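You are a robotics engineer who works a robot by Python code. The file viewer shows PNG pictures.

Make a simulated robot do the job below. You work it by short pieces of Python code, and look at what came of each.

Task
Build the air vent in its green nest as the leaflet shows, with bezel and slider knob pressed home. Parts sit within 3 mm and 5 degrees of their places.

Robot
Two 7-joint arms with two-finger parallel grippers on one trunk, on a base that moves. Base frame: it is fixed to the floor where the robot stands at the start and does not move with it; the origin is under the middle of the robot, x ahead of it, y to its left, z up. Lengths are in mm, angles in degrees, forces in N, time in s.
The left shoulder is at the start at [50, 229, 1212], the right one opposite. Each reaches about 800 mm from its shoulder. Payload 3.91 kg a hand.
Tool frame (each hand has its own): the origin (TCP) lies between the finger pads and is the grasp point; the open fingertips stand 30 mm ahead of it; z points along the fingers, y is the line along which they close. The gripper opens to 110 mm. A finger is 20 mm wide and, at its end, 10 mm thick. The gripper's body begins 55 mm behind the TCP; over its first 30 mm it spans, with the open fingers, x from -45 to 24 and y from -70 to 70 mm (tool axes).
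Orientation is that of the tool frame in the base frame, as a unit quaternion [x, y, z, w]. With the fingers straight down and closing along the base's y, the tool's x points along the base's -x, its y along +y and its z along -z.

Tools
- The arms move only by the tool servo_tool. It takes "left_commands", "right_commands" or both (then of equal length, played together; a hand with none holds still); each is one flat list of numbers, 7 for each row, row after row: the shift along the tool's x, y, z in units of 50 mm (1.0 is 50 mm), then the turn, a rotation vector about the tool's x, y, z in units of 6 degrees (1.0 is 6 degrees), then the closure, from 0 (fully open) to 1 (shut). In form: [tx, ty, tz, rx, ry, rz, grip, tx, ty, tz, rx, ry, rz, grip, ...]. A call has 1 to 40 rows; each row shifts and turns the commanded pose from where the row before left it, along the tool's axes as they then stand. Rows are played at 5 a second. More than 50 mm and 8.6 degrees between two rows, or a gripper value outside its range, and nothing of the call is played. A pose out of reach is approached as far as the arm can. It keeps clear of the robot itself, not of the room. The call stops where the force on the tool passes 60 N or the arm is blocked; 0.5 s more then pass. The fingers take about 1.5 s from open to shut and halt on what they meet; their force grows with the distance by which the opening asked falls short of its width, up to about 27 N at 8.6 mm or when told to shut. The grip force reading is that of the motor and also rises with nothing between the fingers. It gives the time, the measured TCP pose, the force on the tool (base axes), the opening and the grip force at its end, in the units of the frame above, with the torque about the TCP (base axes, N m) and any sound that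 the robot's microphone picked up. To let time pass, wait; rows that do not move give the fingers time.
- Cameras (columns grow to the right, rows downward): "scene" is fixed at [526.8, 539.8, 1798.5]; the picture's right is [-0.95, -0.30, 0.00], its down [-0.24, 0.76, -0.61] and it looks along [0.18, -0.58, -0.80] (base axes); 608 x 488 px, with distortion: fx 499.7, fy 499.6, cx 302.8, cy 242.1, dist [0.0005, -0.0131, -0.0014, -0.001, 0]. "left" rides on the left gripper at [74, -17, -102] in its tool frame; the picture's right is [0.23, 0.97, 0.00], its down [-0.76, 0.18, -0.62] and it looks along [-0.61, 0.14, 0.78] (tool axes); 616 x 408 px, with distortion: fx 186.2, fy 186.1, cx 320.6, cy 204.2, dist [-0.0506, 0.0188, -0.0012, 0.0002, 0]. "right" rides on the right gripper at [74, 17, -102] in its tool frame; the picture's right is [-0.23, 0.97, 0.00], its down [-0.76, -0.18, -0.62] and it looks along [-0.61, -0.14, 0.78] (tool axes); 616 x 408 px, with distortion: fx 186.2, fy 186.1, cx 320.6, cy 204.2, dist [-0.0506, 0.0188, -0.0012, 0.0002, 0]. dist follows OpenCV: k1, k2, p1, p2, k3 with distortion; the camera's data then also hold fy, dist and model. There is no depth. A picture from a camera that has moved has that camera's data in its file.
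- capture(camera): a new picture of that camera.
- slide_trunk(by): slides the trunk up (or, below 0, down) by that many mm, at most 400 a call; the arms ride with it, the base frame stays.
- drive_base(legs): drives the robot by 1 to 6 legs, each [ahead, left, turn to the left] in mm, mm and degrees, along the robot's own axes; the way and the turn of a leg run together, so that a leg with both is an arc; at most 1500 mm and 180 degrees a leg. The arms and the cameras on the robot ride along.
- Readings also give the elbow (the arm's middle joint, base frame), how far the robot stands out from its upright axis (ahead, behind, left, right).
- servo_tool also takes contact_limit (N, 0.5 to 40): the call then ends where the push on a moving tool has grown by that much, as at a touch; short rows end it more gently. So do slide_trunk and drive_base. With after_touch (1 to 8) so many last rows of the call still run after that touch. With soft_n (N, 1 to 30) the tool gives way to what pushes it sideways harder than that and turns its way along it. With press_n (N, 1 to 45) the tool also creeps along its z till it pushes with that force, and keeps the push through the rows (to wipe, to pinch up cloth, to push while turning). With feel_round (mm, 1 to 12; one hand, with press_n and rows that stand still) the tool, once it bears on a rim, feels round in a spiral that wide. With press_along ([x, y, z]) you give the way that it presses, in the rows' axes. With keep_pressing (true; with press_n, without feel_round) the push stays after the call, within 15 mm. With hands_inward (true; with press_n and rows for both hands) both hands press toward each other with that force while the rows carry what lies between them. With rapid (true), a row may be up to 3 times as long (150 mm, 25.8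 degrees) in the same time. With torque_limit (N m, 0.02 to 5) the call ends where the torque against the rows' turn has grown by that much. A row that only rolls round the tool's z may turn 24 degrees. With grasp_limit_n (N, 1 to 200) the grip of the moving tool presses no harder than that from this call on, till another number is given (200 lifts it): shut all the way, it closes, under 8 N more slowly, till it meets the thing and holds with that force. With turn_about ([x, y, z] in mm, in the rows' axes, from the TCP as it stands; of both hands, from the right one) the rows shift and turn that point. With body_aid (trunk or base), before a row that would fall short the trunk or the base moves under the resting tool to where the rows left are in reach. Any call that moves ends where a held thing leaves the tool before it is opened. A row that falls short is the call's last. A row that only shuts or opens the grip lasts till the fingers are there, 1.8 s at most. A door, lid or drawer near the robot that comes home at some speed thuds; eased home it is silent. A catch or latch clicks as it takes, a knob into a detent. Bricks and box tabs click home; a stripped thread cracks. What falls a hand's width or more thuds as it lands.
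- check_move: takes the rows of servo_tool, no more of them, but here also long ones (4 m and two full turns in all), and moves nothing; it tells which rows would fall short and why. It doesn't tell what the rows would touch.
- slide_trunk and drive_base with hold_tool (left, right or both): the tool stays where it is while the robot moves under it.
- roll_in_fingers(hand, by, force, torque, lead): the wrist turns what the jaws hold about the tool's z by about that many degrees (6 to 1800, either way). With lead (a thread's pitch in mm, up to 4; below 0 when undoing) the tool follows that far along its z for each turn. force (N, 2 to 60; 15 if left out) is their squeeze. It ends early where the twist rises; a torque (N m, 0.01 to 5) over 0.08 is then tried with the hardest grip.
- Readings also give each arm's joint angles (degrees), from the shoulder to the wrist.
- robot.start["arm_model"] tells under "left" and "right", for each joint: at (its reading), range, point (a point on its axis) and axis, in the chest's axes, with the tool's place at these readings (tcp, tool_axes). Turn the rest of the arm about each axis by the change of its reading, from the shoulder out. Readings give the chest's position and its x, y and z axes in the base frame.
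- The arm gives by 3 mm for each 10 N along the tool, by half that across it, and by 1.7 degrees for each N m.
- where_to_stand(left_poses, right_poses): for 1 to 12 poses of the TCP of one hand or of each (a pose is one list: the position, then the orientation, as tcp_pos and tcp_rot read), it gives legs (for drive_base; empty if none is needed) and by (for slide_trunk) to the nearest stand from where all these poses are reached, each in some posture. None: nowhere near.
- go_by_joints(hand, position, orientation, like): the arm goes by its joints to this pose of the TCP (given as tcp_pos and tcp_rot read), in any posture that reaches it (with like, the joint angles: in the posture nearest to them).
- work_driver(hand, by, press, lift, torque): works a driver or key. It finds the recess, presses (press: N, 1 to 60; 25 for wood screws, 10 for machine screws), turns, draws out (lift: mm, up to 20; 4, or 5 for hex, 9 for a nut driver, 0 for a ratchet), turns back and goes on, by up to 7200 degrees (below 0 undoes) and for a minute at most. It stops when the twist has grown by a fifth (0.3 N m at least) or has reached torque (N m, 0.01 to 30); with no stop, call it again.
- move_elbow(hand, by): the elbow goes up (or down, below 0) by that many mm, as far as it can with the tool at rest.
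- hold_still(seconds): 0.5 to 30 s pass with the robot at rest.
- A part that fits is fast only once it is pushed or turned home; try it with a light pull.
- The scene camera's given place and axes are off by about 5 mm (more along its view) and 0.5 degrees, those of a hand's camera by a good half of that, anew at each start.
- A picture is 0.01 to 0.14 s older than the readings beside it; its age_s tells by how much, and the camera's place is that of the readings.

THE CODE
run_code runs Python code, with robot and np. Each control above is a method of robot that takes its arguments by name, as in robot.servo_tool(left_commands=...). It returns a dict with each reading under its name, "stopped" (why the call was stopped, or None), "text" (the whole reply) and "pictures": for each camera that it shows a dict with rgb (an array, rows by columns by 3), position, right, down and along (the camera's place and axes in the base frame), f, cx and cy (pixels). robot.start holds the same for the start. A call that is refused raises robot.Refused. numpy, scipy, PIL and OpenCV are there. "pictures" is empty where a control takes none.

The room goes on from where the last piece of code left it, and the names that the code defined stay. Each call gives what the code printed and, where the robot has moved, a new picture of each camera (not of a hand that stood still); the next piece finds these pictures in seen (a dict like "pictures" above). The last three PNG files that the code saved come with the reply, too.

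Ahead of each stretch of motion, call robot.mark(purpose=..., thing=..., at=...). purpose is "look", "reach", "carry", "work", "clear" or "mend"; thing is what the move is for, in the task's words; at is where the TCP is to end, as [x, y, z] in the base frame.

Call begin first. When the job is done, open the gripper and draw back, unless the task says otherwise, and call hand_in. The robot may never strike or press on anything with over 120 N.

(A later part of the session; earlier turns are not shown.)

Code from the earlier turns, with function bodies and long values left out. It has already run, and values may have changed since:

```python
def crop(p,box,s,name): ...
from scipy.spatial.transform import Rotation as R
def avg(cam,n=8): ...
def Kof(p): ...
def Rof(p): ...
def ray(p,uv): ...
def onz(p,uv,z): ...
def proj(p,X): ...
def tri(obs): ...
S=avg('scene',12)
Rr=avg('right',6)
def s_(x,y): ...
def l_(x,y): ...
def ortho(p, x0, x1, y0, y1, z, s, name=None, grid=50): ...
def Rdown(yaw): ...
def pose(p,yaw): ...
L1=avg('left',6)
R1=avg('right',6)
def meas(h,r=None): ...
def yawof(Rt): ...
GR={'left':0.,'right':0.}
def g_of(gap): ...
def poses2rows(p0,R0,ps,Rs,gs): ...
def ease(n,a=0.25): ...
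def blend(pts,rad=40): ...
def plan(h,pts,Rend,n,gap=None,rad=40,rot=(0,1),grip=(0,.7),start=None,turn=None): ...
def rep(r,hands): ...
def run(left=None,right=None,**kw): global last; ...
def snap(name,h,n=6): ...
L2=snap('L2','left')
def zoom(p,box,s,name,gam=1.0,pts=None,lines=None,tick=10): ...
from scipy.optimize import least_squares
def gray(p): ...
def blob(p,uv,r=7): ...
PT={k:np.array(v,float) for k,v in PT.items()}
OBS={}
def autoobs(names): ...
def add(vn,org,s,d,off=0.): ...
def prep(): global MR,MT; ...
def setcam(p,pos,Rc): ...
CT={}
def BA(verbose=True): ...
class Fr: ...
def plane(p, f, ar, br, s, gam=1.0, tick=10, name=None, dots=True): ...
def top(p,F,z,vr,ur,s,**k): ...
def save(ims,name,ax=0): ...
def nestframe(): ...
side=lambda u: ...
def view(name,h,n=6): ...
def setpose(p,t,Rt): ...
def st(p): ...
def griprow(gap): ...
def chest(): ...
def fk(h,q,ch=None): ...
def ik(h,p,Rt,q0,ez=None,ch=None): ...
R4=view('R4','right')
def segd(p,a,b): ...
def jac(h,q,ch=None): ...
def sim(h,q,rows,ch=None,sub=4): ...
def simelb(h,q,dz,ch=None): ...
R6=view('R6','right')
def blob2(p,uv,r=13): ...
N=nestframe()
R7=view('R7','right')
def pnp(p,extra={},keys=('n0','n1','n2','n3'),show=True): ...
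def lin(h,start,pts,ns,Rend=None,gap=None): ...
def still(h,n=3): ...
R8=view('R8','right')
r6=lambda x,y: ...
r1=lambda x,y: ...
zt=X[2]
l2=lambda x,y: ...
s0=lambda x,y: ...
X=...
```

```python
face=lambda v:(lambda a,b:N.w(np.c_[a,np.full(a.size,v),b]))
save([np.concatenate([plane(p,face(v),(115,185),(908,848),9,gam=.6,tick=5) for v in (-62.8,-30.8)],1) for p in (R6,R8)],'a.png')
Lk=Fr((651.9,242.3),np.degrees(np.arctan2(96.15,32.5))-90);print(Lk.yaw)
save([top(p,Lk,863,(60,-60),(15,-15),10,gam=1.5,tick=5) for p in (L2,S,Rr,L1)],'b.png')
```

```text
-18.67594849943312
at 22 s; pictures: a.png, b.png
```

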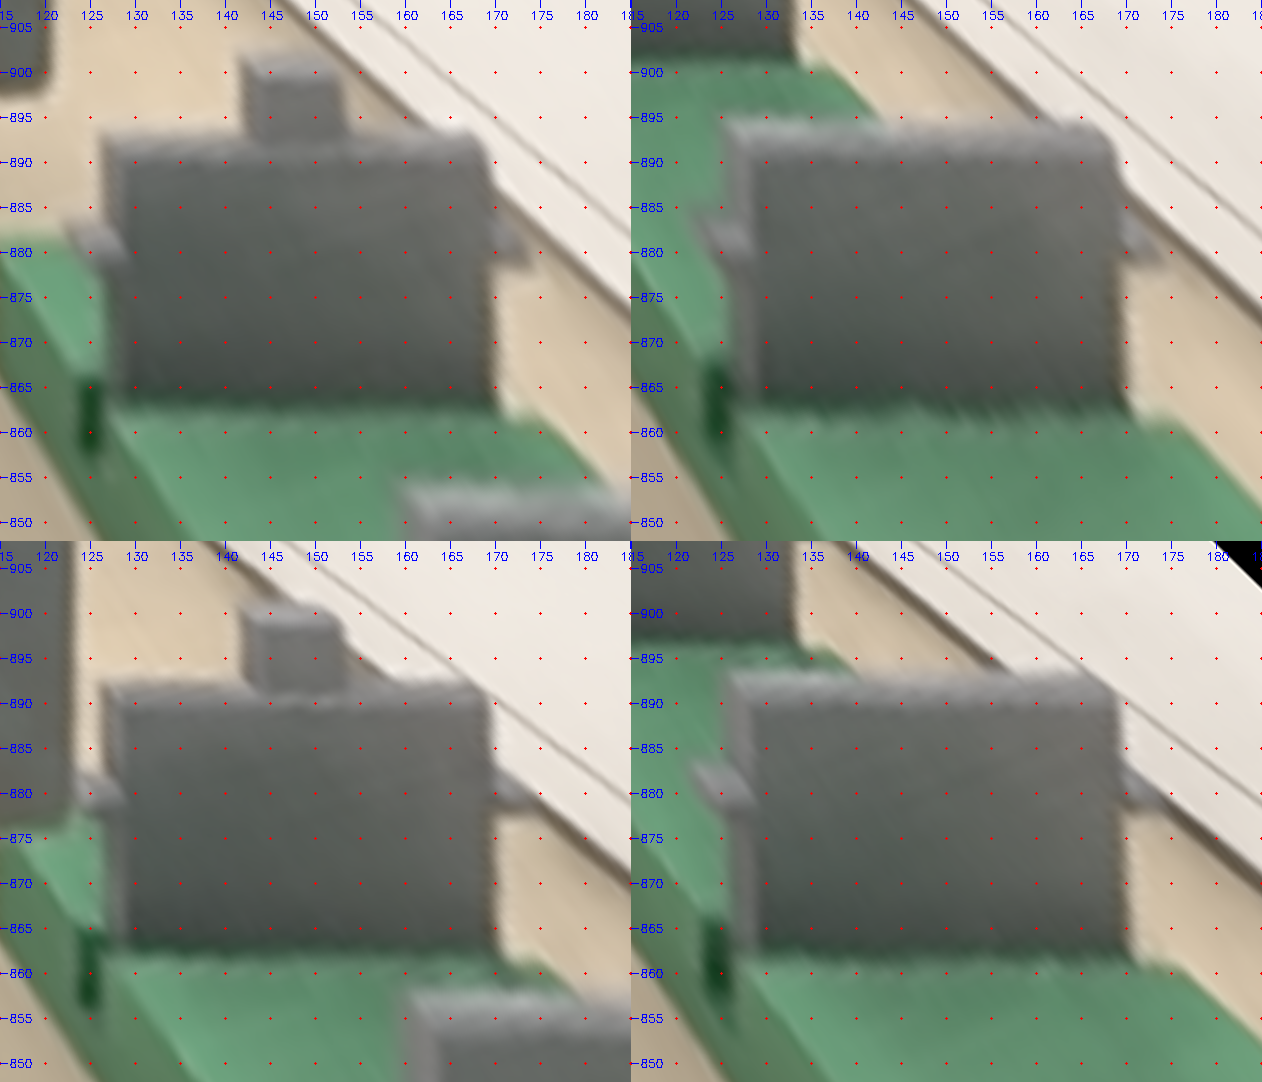

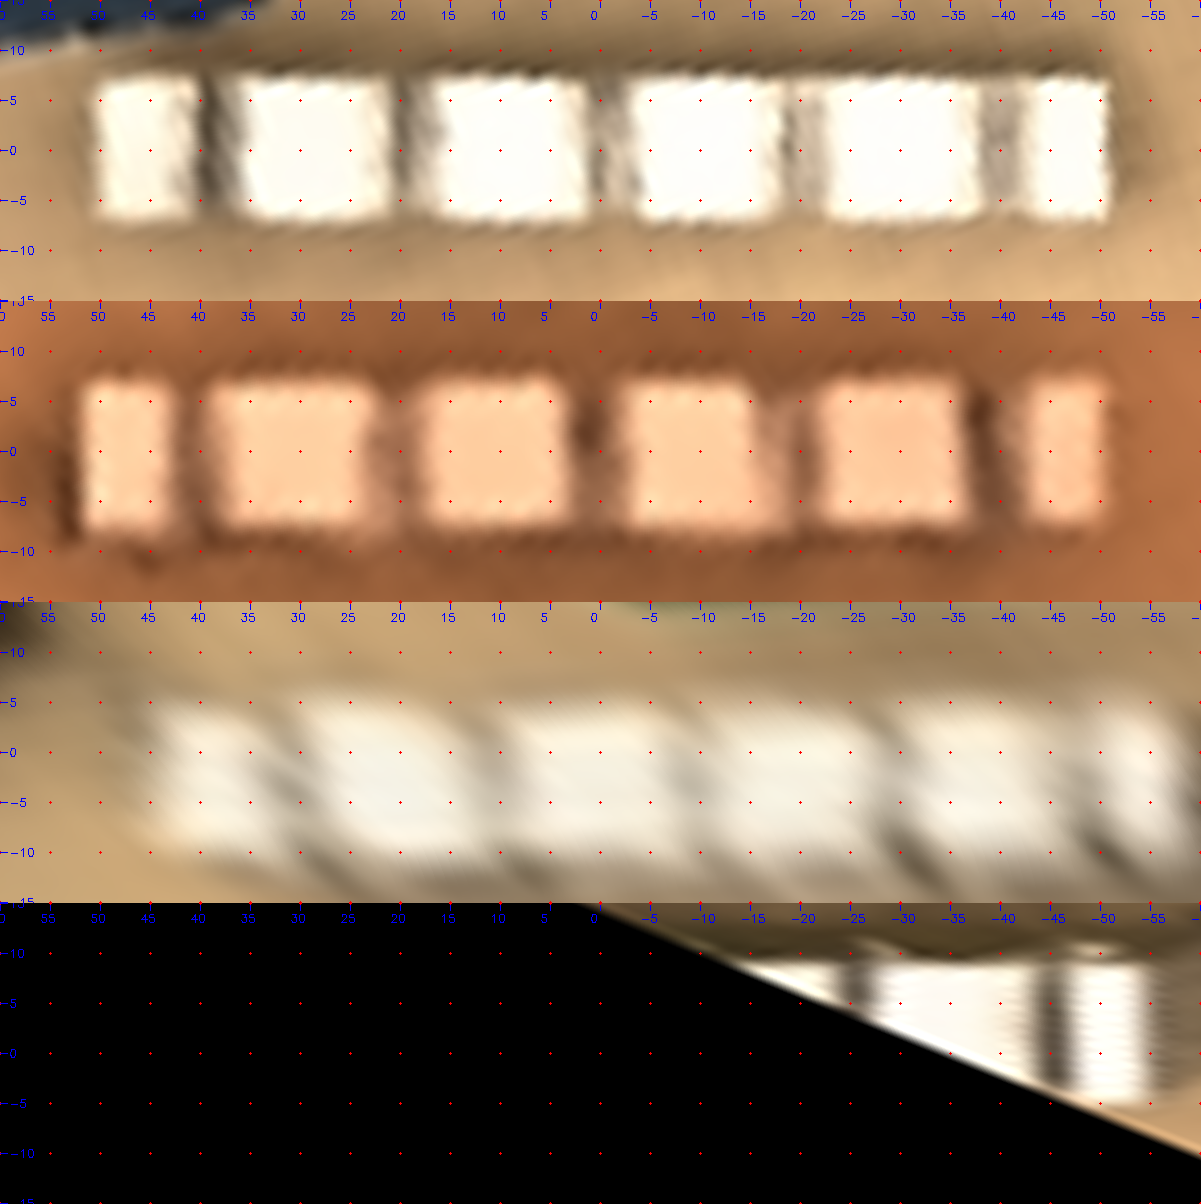

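```python
pk=N.w([110,-235,985])
robot.mark(purpose='clear',thing='vent housing',at=list(pk))
rows=griprow(64); GR['right']=g_of(64)
rows+=plan('right',[N.w([0,-1,975]),pk],N.yaw,16,start=st(R8),rot=(.12,1),gap=24,grip=(.3,1),rad=35)
print(robot.check_move(right_commands=rows)['text'])
r=run(right=rows)
R9=view('R9','right');pnp(R9)
save([top(L2,Lk,859.5,(60,-60),(15,-15),10,gam=1.5,tick=5)],'a.png')
```

```text
every row is in reach
t 26.3 stopped: None chest [264.2, -236.5, 1213.6]
right [ 670.8 -563.9  987.1] ypr [-12.17, -0.09, 0.24] F [0.0, -0.5, -0.7] M [-0.02, -0.01, 0.0] gap 23.6 gf 0.1 q [78.5, 50.5, -81.4, 101.3, -97.1, 90.8, -129.5]
  > right joints allow a turn about the tool's z of: [300.0, -40.0]
R9 tm [ 671.2 -564.5  986.8] N [ 110.7 -236.6  986.8] ypr [-12.19, -0.07, 0.31]
pnp ['n1'] d [0.67, -0.48, -0.16, -0.02, -0.02, -0.02] res [-0.02, 0.06] N [111.49, -236.89, 986.62]
at 26 s; pictures: scene, right, a.png
```

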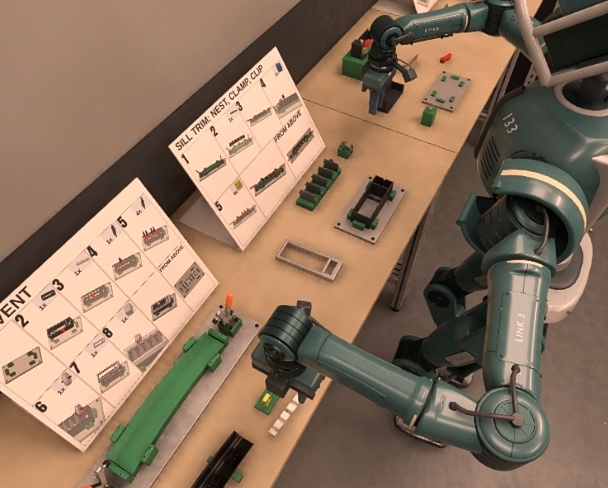

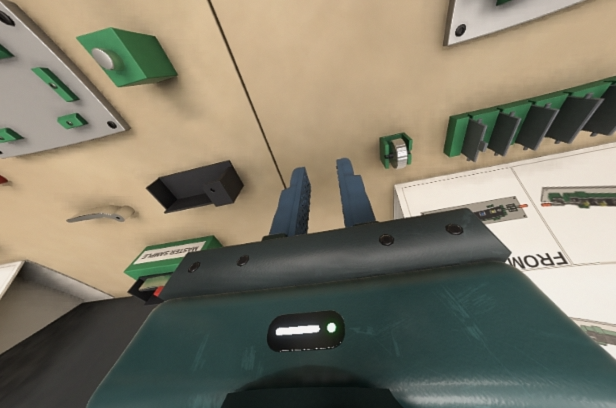

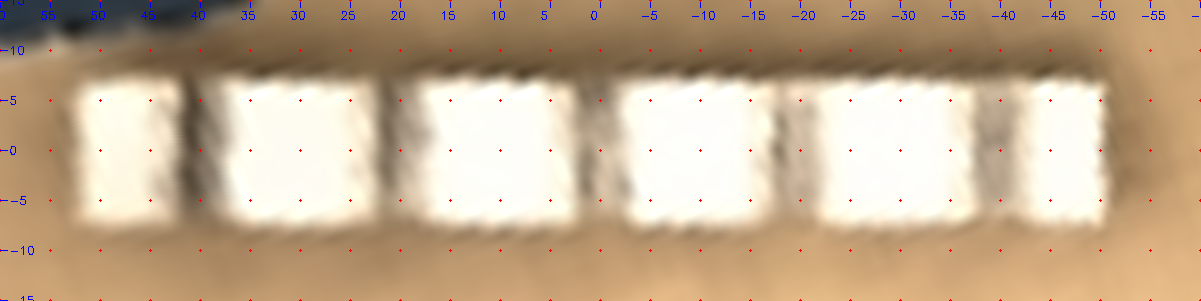

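```python
def toolcam(p):
    c=dict(CT[p['hand']]); c['f32']=p['f32']; c['rgb']=p['rgb']; return c
tx=lambda x:(lambda a,b:np.c_[np.full(a.size,x),a,b])
save([plane(toolcam(p),tx(10),(-50,50),(-40,35),9,gam=.6,tick=5) for p in (L2,R9)],'a.png')
zoom(S,(420,225,470,285),16,'b.png',.7)
zoom(R9,(270,145,400,245),10,'c.png',.6)
```

```text
at 26 s; pictures: a.png, b.png, c.png
```

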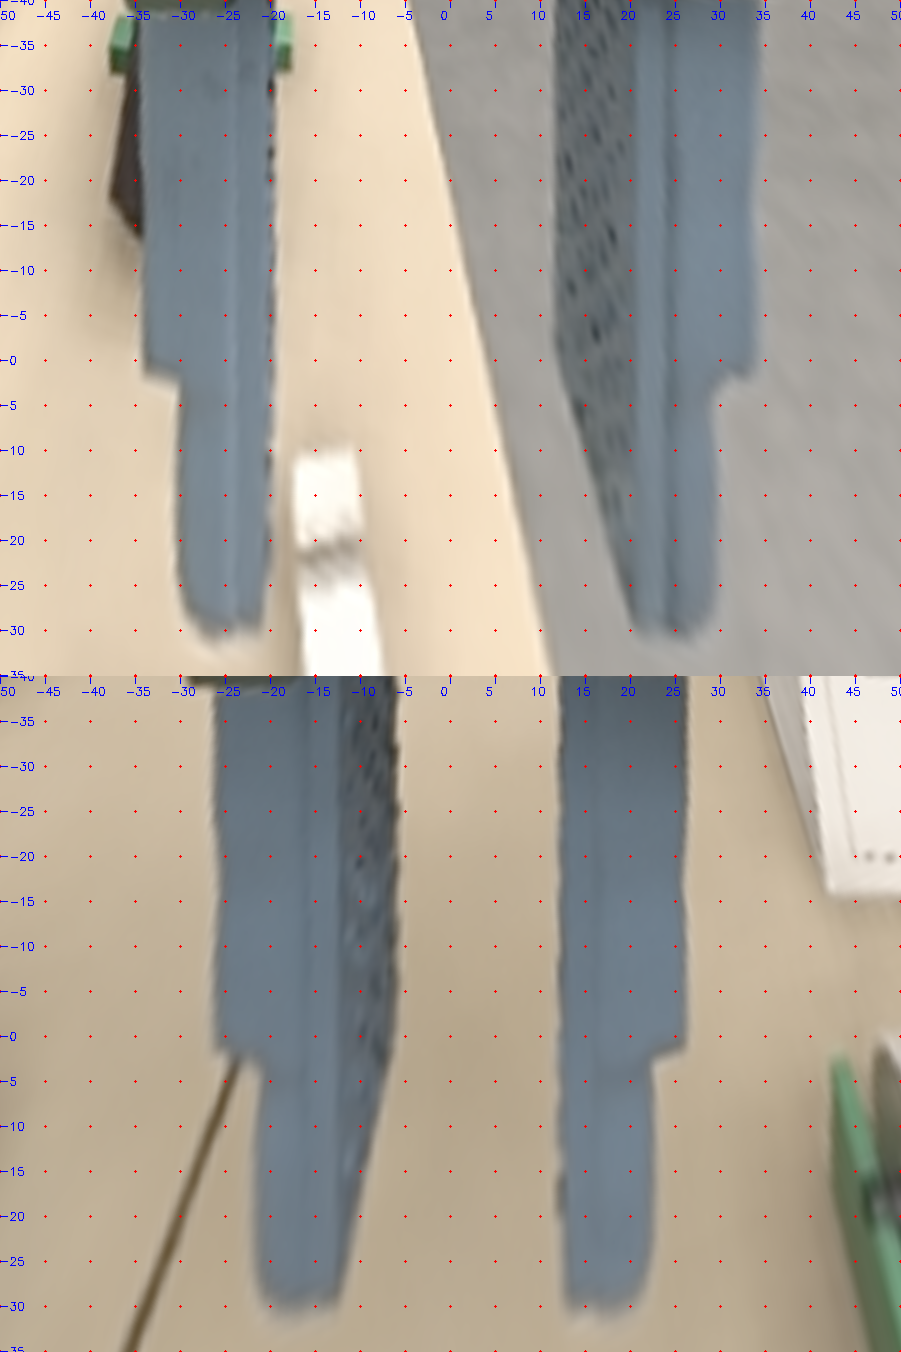

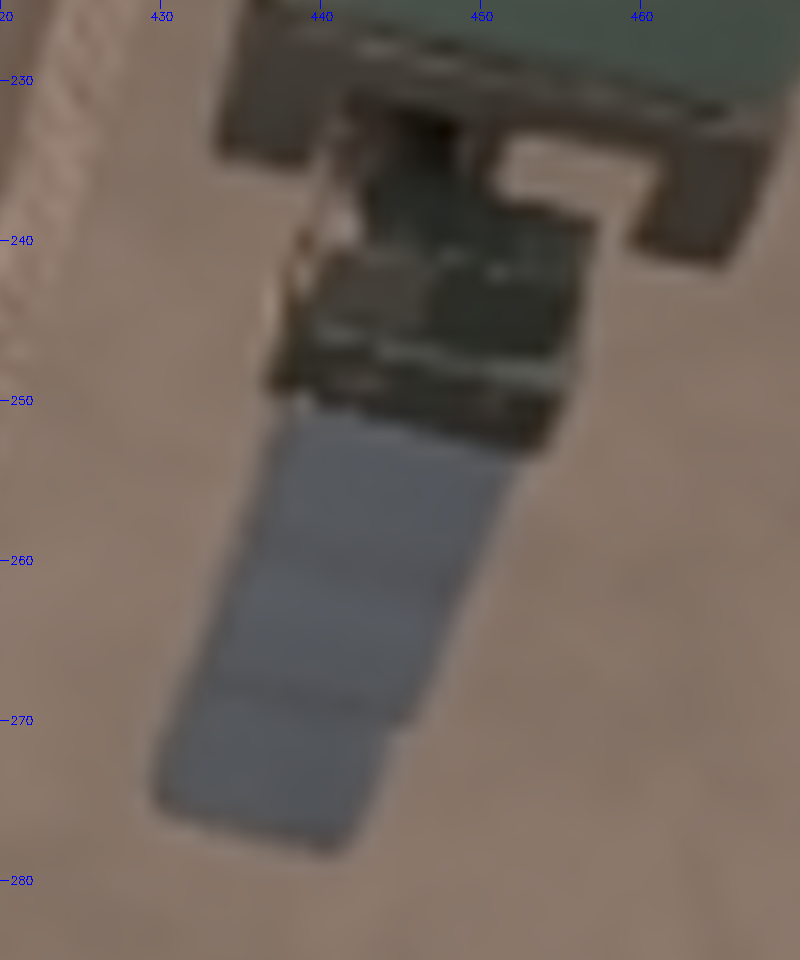

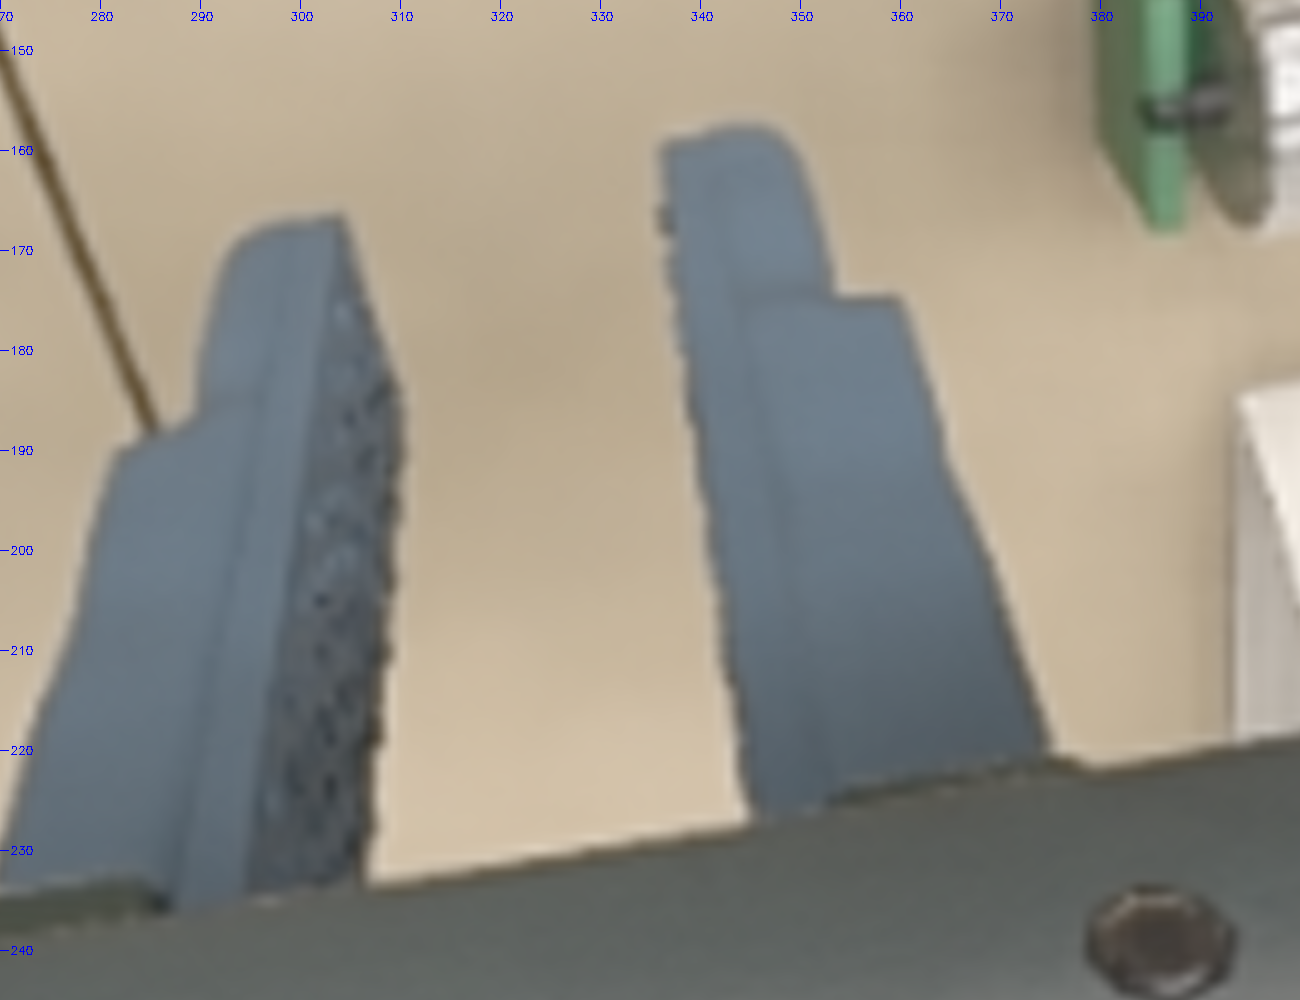

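```python
tg=Lk.w([-.2,.9,885.3])
robot.mark(purpose='reach',thing='link bar',at=list(tg))
r=run(left=plan('left',[tg],Lk.yaw+90,9,start=st(L2),gap=26,rot=(0,.7)))
L3=view('L3','left')
save([top(L3,Lk,859.5,(60,-60),(20,-20),10,gam=1.5,tick=5),top(L2,Lk,859.5,(60,-60),(20,-20),10,gam=1.5,tick=5)],'a.png')
zoom(L3,(270,70,380,225),8,'b.png',1.3)
print(Lk.l(L3['t']))
```

```text
t 28.5 stopped: None chest [264.2, -236.5, 1213.7]
left [653.1 243.7 885.3] ypr [71.29, 0.09, 0.07] F [-1.5, -0.8, 0.1] M [0.01, -0.01, 0.03] gap 26.1 gf 0.0 q [102.8, 102.3, -125.7, 101.2, -97.5, 68.1, -95.6]
  > left joints allow a turn about the tool's z of: [70.0, -270.0]
L3 tm [652.4 243.6 885.3] N [-81.7 548.6 885.3] ypr [71.31, 0.07, 0.08]
[  0.    1.4 885.3]
at 29 s; pictures: scene, left, a.png, b.png
```

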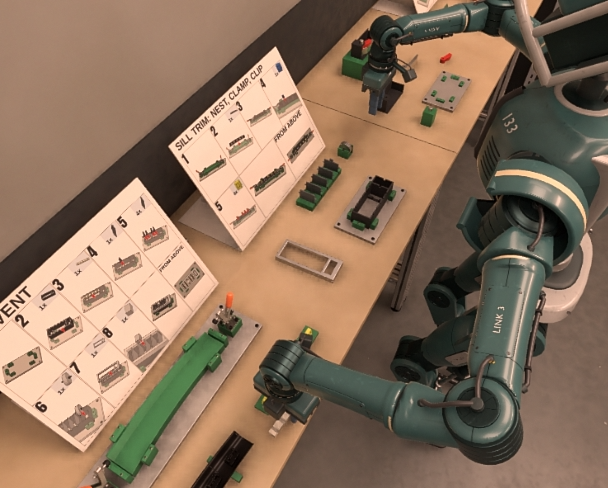

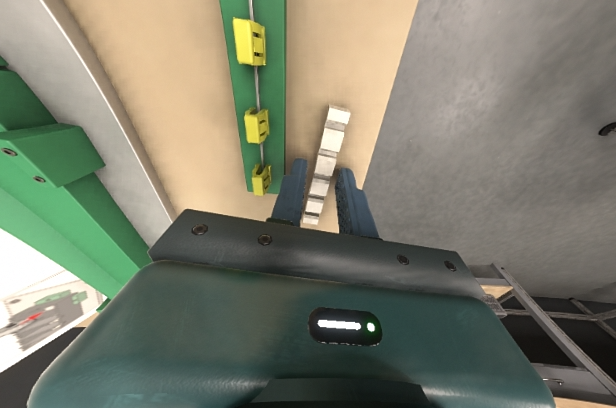

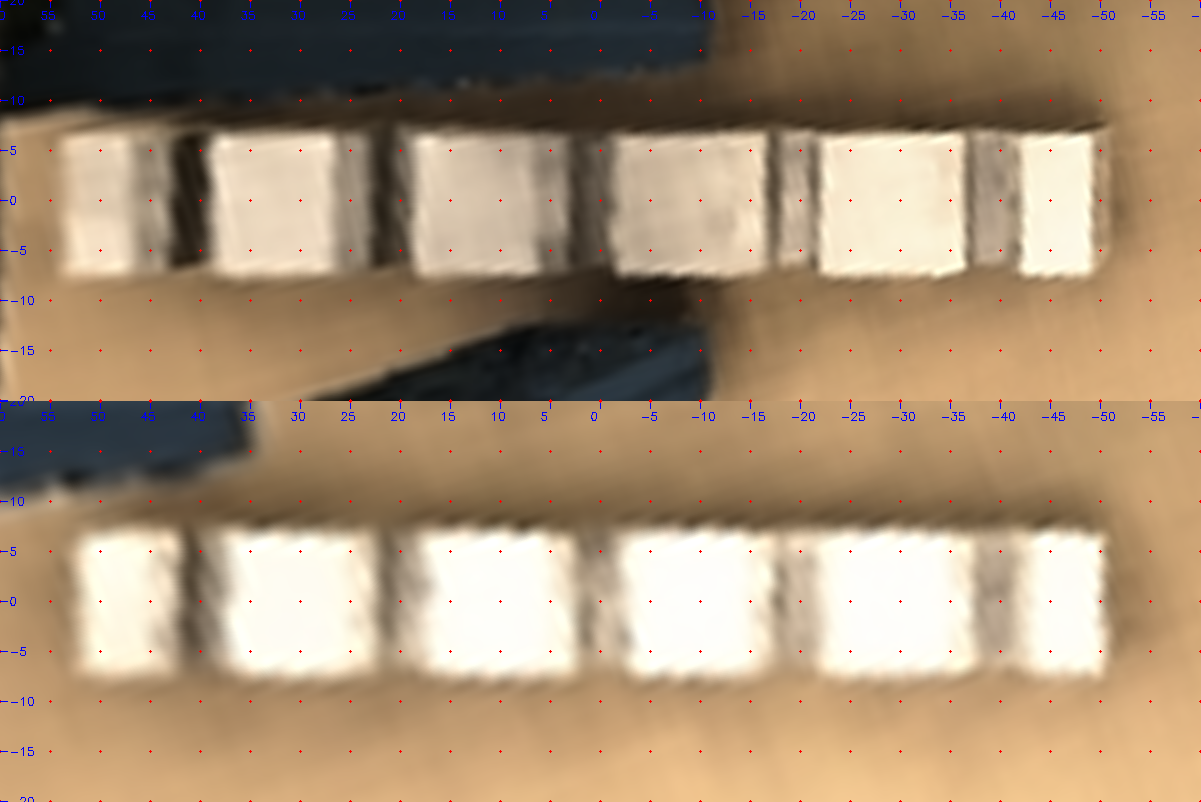

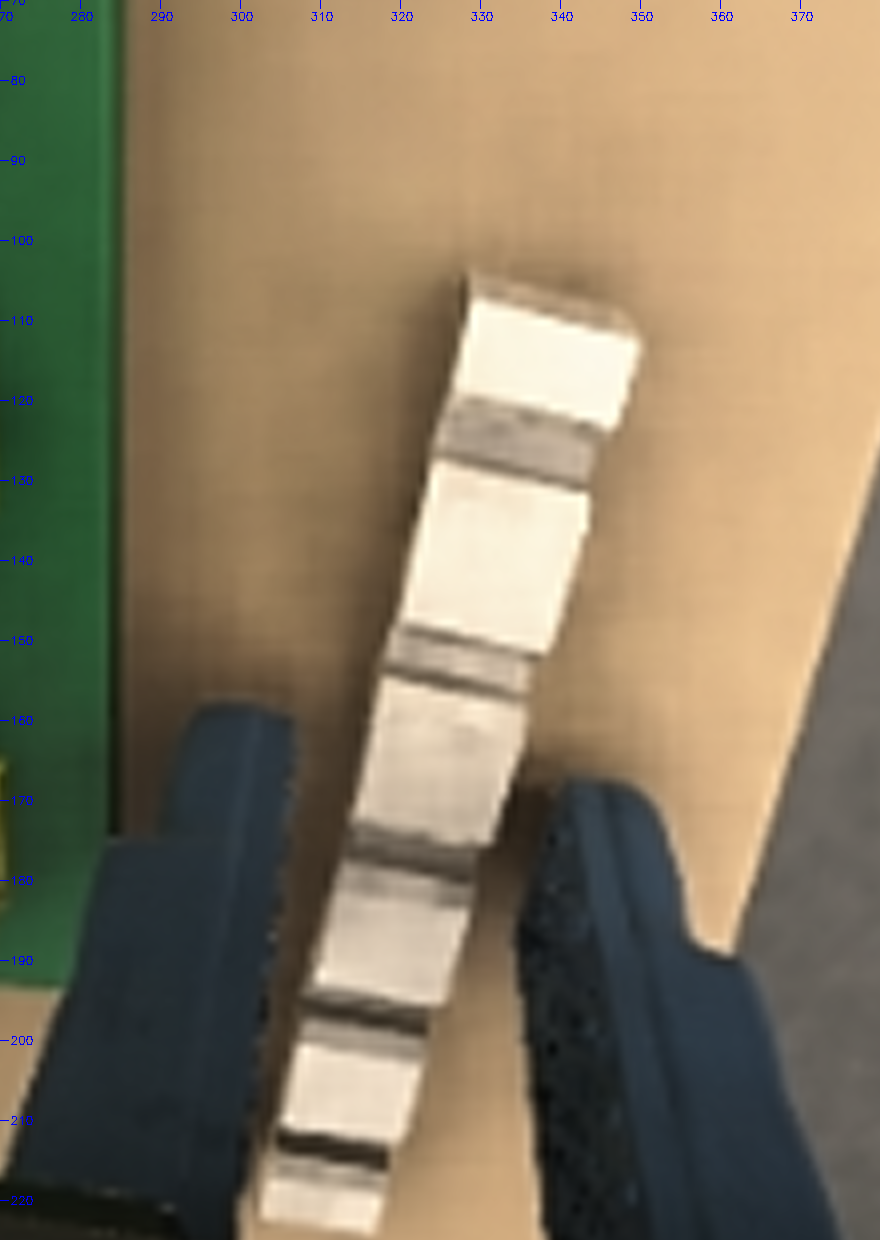

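```python
r=run(left=griprow(0))
L4=view('L4','left')
tg=N.w([0,13.2,945])
robot.mark(purpose='carry',thing='link bar',at=list(N.w([0,13.2,899])))
rows=plan('left',[L4['t']+[0,0,85],N.w([-4,40,970]),tg],N.yaw+90,21,start=st(L4),rot=(.15,.85),rad=45)
c=robot.check_move(left_commands=rows)['text'];print(c)
if c.startswith('every') and 11<r['left_finger_gap']<16:
    r=run(left=rows); L5=view('L5','left'); pnp(L5)
```

```text
t 29.3 stopped: None chest [264.2, -236.5, 1213.7]
left [653.  243.8 885.5] ypr [71.29, 0.09, 0.07] F [-0.5, 0.2, 0.2] M [0.02, 0.04, 0.02] gap 13.2 gf 26.9 q [102.8, 102.3, -125.6, 101.2, -97.5, 68.2, -95.6]
  > left_mean force: [-0.06, -0.04, 0.28]
  > right_mean force: [0.08, -0.03, 0.28]
  > left joints allow a turn about the tool's z of: [70.0, -270.0]
L4 tm [652.3 243.7 885.5] N [-81.8 548.7 885.5] ypr [71.31, 0.07, 0.07]
every row is in reach
t 34.0 stopped: None chest [264.2, -236.5, 1213.4]
left [ 616.5 -297.   944.4] ypr [77.34, -0.23, 0.11] F [-0.2, -0.4, -0.1] M [0.01, 0.01, -0.01] gap 13.2 gf 26.9 q [92.1, 17.2, -106.7, 109.9, -93.5, 74.3, 2.3]
  > left joints allow a turn about the tool's z of: [170.0, -170.0]
L5 tm [ 615.9 -296.8  944.3] N [ -0.9  13.  944.3] ypr [77.38, -0.15, 0.09]
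pnp ['n0', 'n2', 'n3'] d [0.0, -0.72, -0.4, -0.01, -0.03, 0.1] res [-0.14, -0.04, 1.53, -0.63, -0.17, 0.35] N [-0.78, 12.34, 943.91]
at 34 s; pictures: scene, left
```

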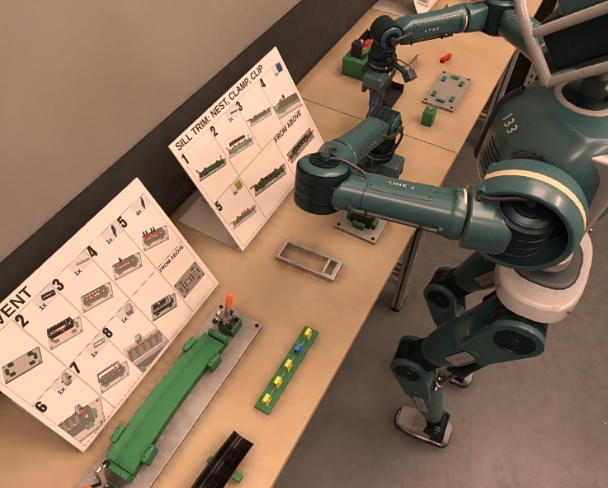

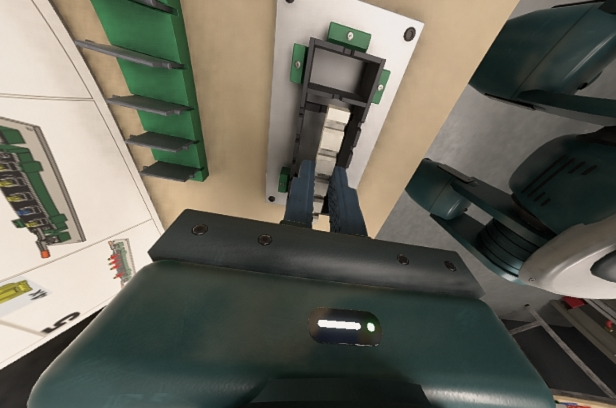

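```python
zoom(L5,(255,0,435,235),6,'a.png',.6,pts=[PT[k] for k in ('n0','n1','n3','br','bfr','bnr','bfl')])
save([top(L5,N,896,(80,-80),(32,-32),8,gam=.6),top(L5,N,L5['t'][2]-25,(80,-80),(32,-32),8,gam=1)],'b.png')
tz=lambda z:(lambda a,b:np.c_[a,b,np.full(a.size,z)])
save([plane(toolcam(p),tz(25),(-60,60),(-15,15),10,tick=5) for p in (L3,L4,L5)],'c.png')
```

```text
at 34 s; pictures: a.png, b.png, c.png
```

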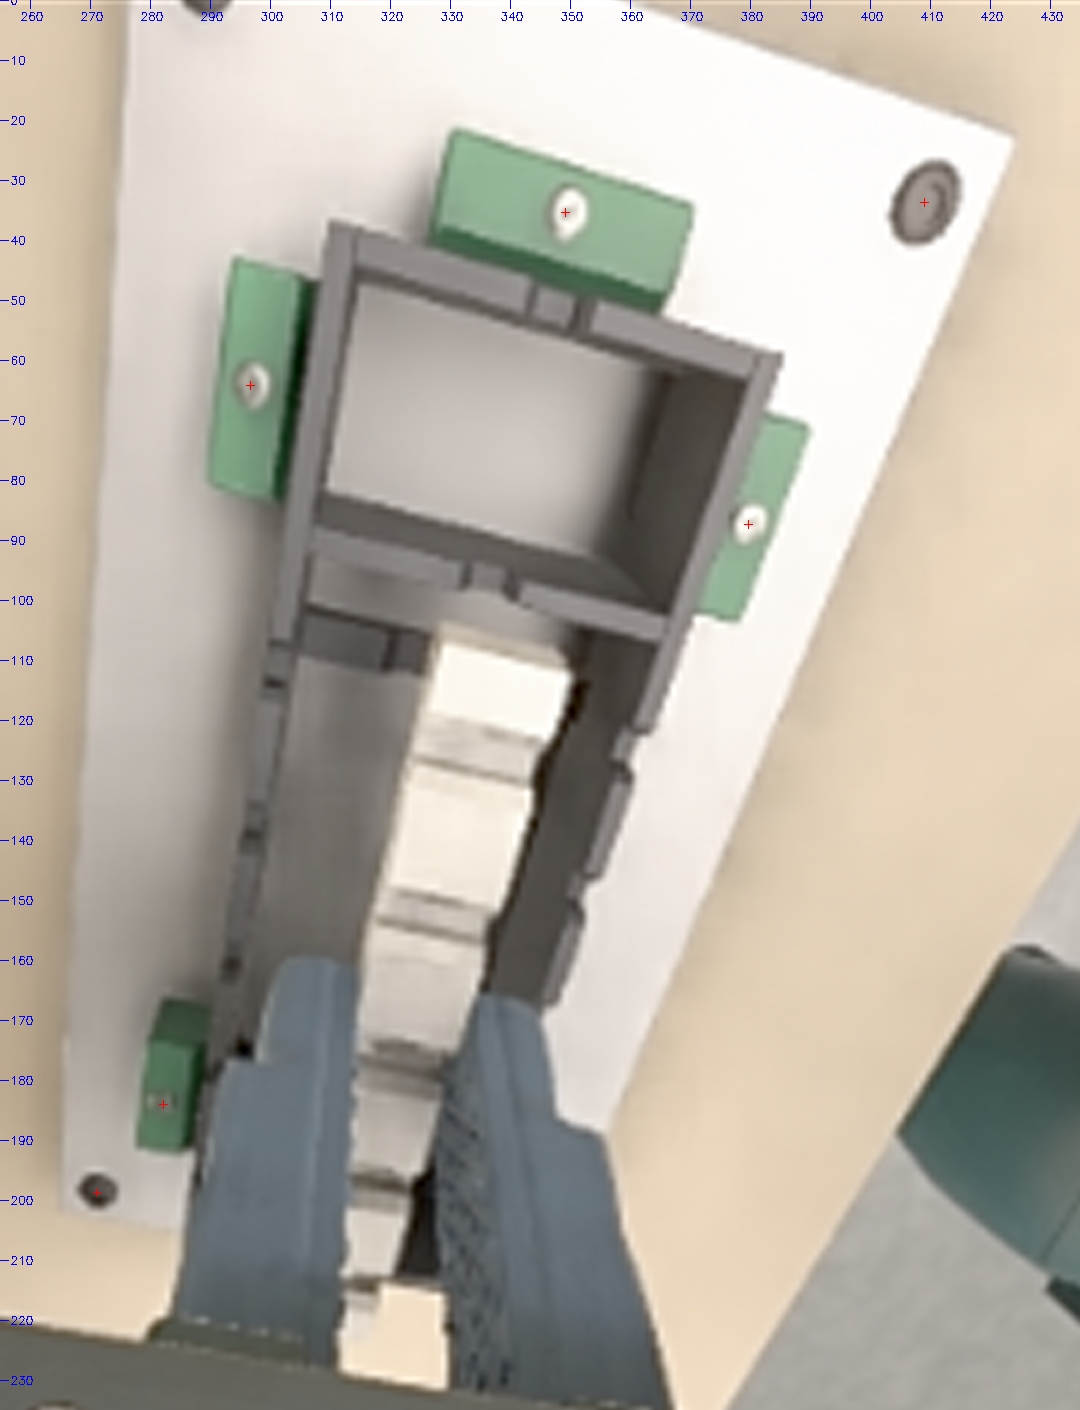

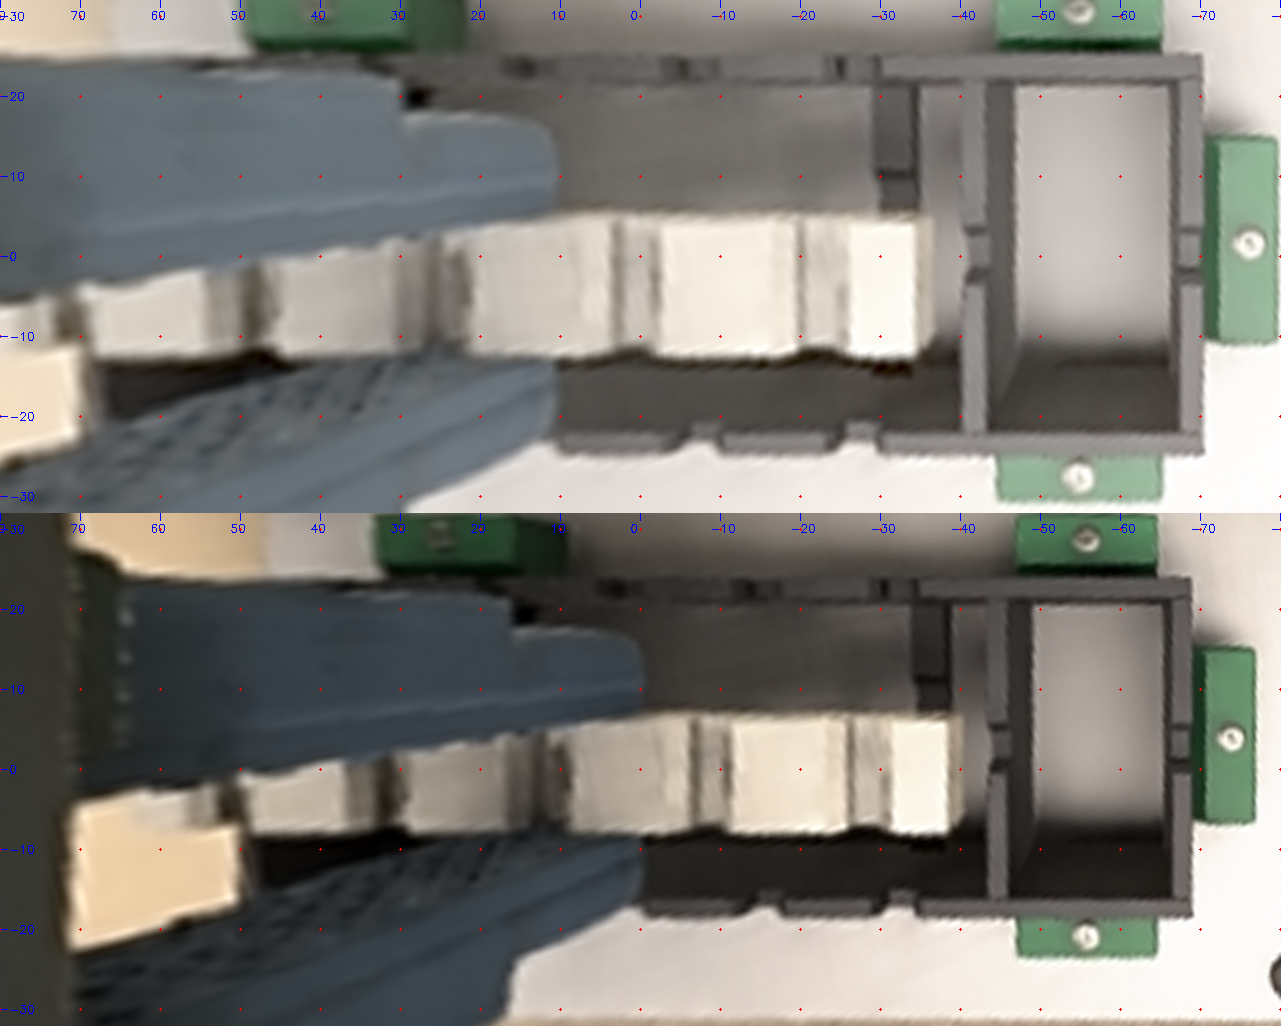

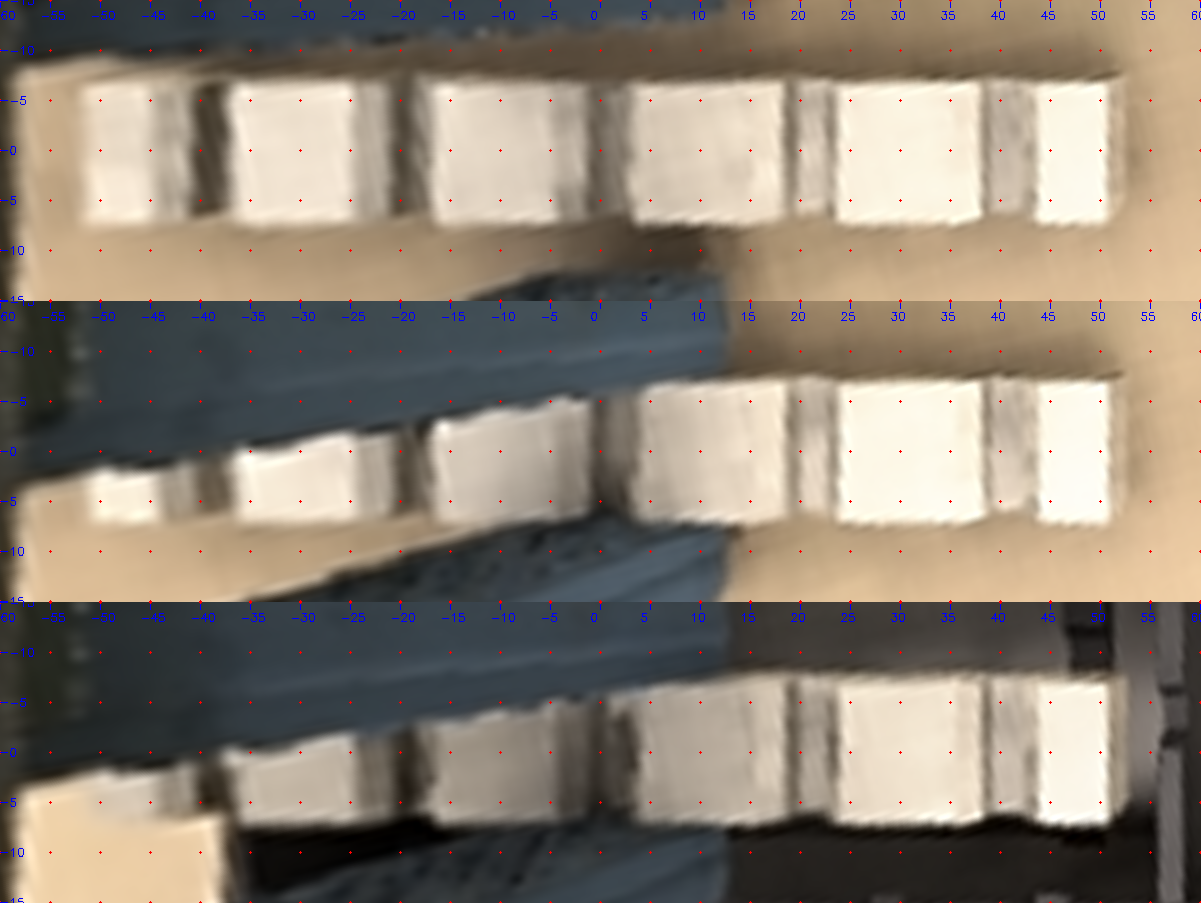

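```python
ex={k:np.array([255+v[0]/6,v[1]/6]) for k,v in dict(br=(567,213),bfr=(252,385),bnr=(750,523),bfl=(162,1101)).items()}
pnp(L5,ex,keys=('n0','n3'))
for k,u in L5['obs'].items(): OBS['L5',k]=u
r=run(left=lin('left',st(L5),[N.w([.1,12.9,925]),N.w([.1,12.9,903])],[4,5],N.yaw+90),contact_limit=8)
L6=view('L6','left');pnp(L6,keys=('n0','n3'))
save([top(L6,N,896,(80,-80),(32,-32),8,gam=.6),top(L6,N,865,(80,-80),(32,-32),8,gam=.6),top(L6,N,L6['t'][2]-24.5,(80,-80),(20,-20),8,gam=1)],'b.png')
```

```text
pnp ['n0', 'n3', 'br', 'bfr', 'bnr', 'bfl'] d [0.23, -0.67, 0.08, 0.0, -0.02, 0.1] res [-0.06, -0.07, 0.06, 0.08, -0.09, -0.14, 0.07, -0.05, -0.17, 0.05, 0.35, 0.21] N [-0.57, 12.44, 944.38]
t 36.1 stopped: None chest [265.2, -235.3, 1214.0]
left [ 618.2 -295.5  900.5] ypr [77.34, -0.21, 0.27] F [-0.2, -0.5, -0.6] M [0.02, 0.01, 0.02] gap 13.2 gf 27.1 q [88.2, 15.8, -110.8, 107.1, -98.1, 70.4, 2.3]
  > left joints allow a turn about the tool's z of: [170.0, -170.0]
L6 tm [ 617.7 -296.3  901.4] N [  0.7  13.9 901.4] ypr [77.35, -0.21, 0.2]
pnp [] d [0.0, 0.0, 0.0, 0.0, 0.0, 0.0] res [] N [0.74, 13.9, 901.4]
at 36 s; pictures: scene, left, b.png
```

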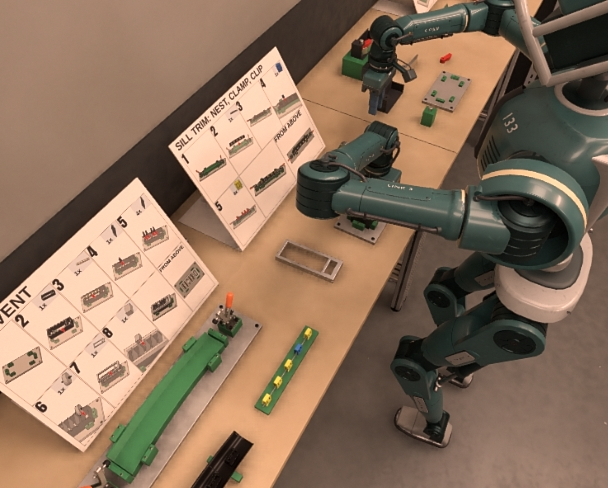

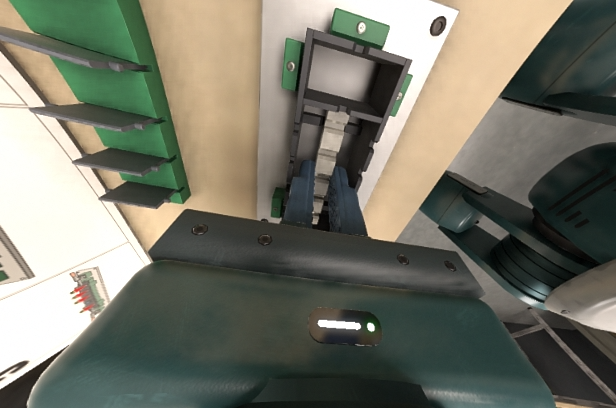

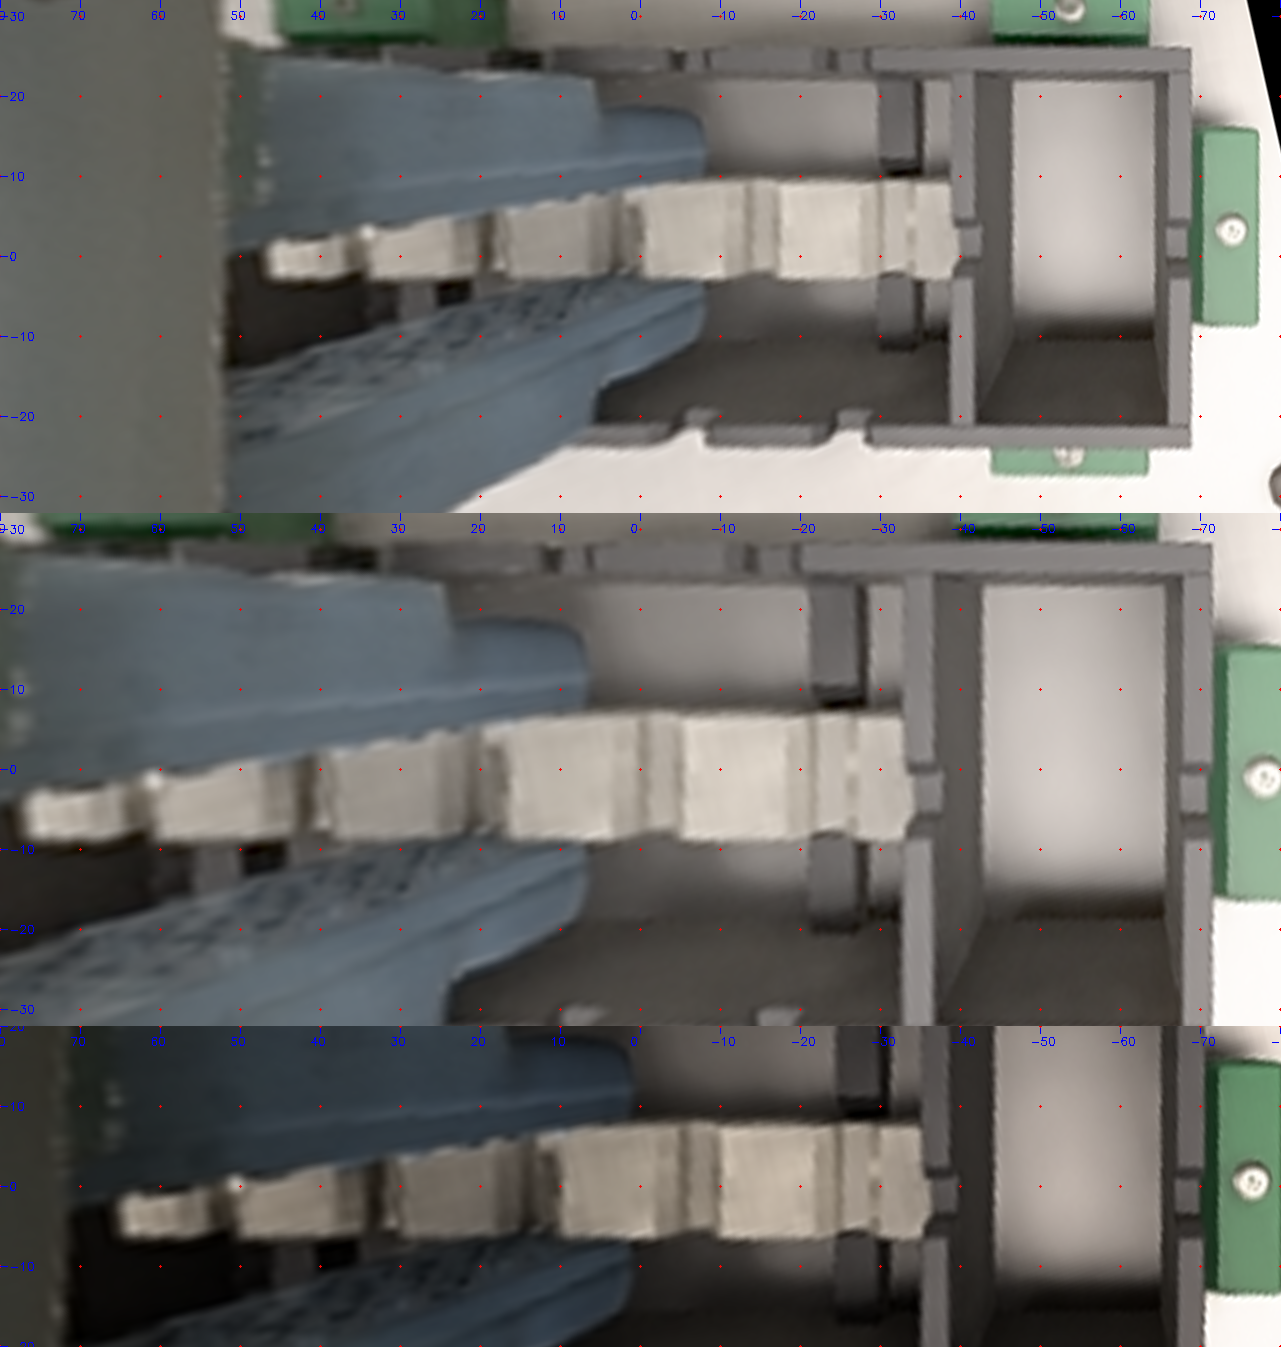

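```python
s0_=(N.w([-.15,12.5,901.1]),L6['R'])
r=run(left=lin('left',s0_,[N.w([.2,12.8,899.6])],[2]),contact_limit=8)
robot.mark(purpose='clear',thing='link bar',at=list(N.w([0,13,945])))
r=run(left=griprow(19))
L7=view('L7','left')
if r['left_finger_gap']>17.5:
    r=run(left=plan('left',[L7['t']+[0,0,45]],L7['R'],4,start=st(L7)))
    L8=view('L8','left');pnp(L8,keys=('n0','n3'))
    save([top(L8,N,896,(80,-80),(32,-32),8,gam=.6),top(L8,N,872,(80,-80),(32,-32),8,gam=.8)],'b.png')
```

```text
t 36.9 stopped: None chest [265.1, -235.3, 1214.0]
left [ 617.  -296.3  901.2] ypr [77.34, -0.05, 0.25] F [0.0, -0.4, -0.5] M [-0.01, 0.03, -0.01] gap 13.2 gf 27.0 q [88.1, 15.7, -110.8, 106.7, -98.1, 70.3, 2.0]
  > left joints allow a turn about the tool's z of: [170.0, -170.0]
t 37.7 stopped: None chest [265.1, -235.3, 1214.0]
left [ 617.1 -296.   901.3] ypr [77.34, 0.3, -0.2] F [0.9, -0.7, -0.1] M [-0.03, 0.0, 0.01] gap 19.5 gf 0.0 q [88.0, 16.0, -110.8, 107.1, -98.6, 69.9, 2.3]
  > left_mean force: [-0.24, 0.15, -0.06]
  > right_mean force: [0.28, -0.04, -0.18]
  > left joints allow a turn about the tool's z of: [170.0, -170.0]
L7 tm [ 617.  -296.6  901.3] N [  0.1  13.4 901.3] ypr [77.35, 0.31, -0.19]
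t 39.0 stopped: None chest [265.1, -235.3, 1214.0]
left [ 618.6 -296.   944.8] ypr [77.34, 0.3, -0.2] F [0.4, 0.5, -1.3] M [-0.01, -0.01, 0.0] gap 19.5 gf 0.1 q [92.4, 17.6, -107.0, 110.1, -93.7, 73.7, 2.0]
  > left joints allow a turn about the tool's z of: [170.0, -170.0]
L8 tm [ 617.8 -295.7  946.3] N [  0.7  14.5 946.3] ypr [77.36, 0.32, -0.23]
pnp ['n0', 'n3'] d [0.32, -1.14, -0.44, -0.01, -0.01, 0.06] res [-0.12, -0.11, 0.15, 0.02] N [1.24, 13.43, 945.81]
at 39 s; pictures: scene, left, b.png
```

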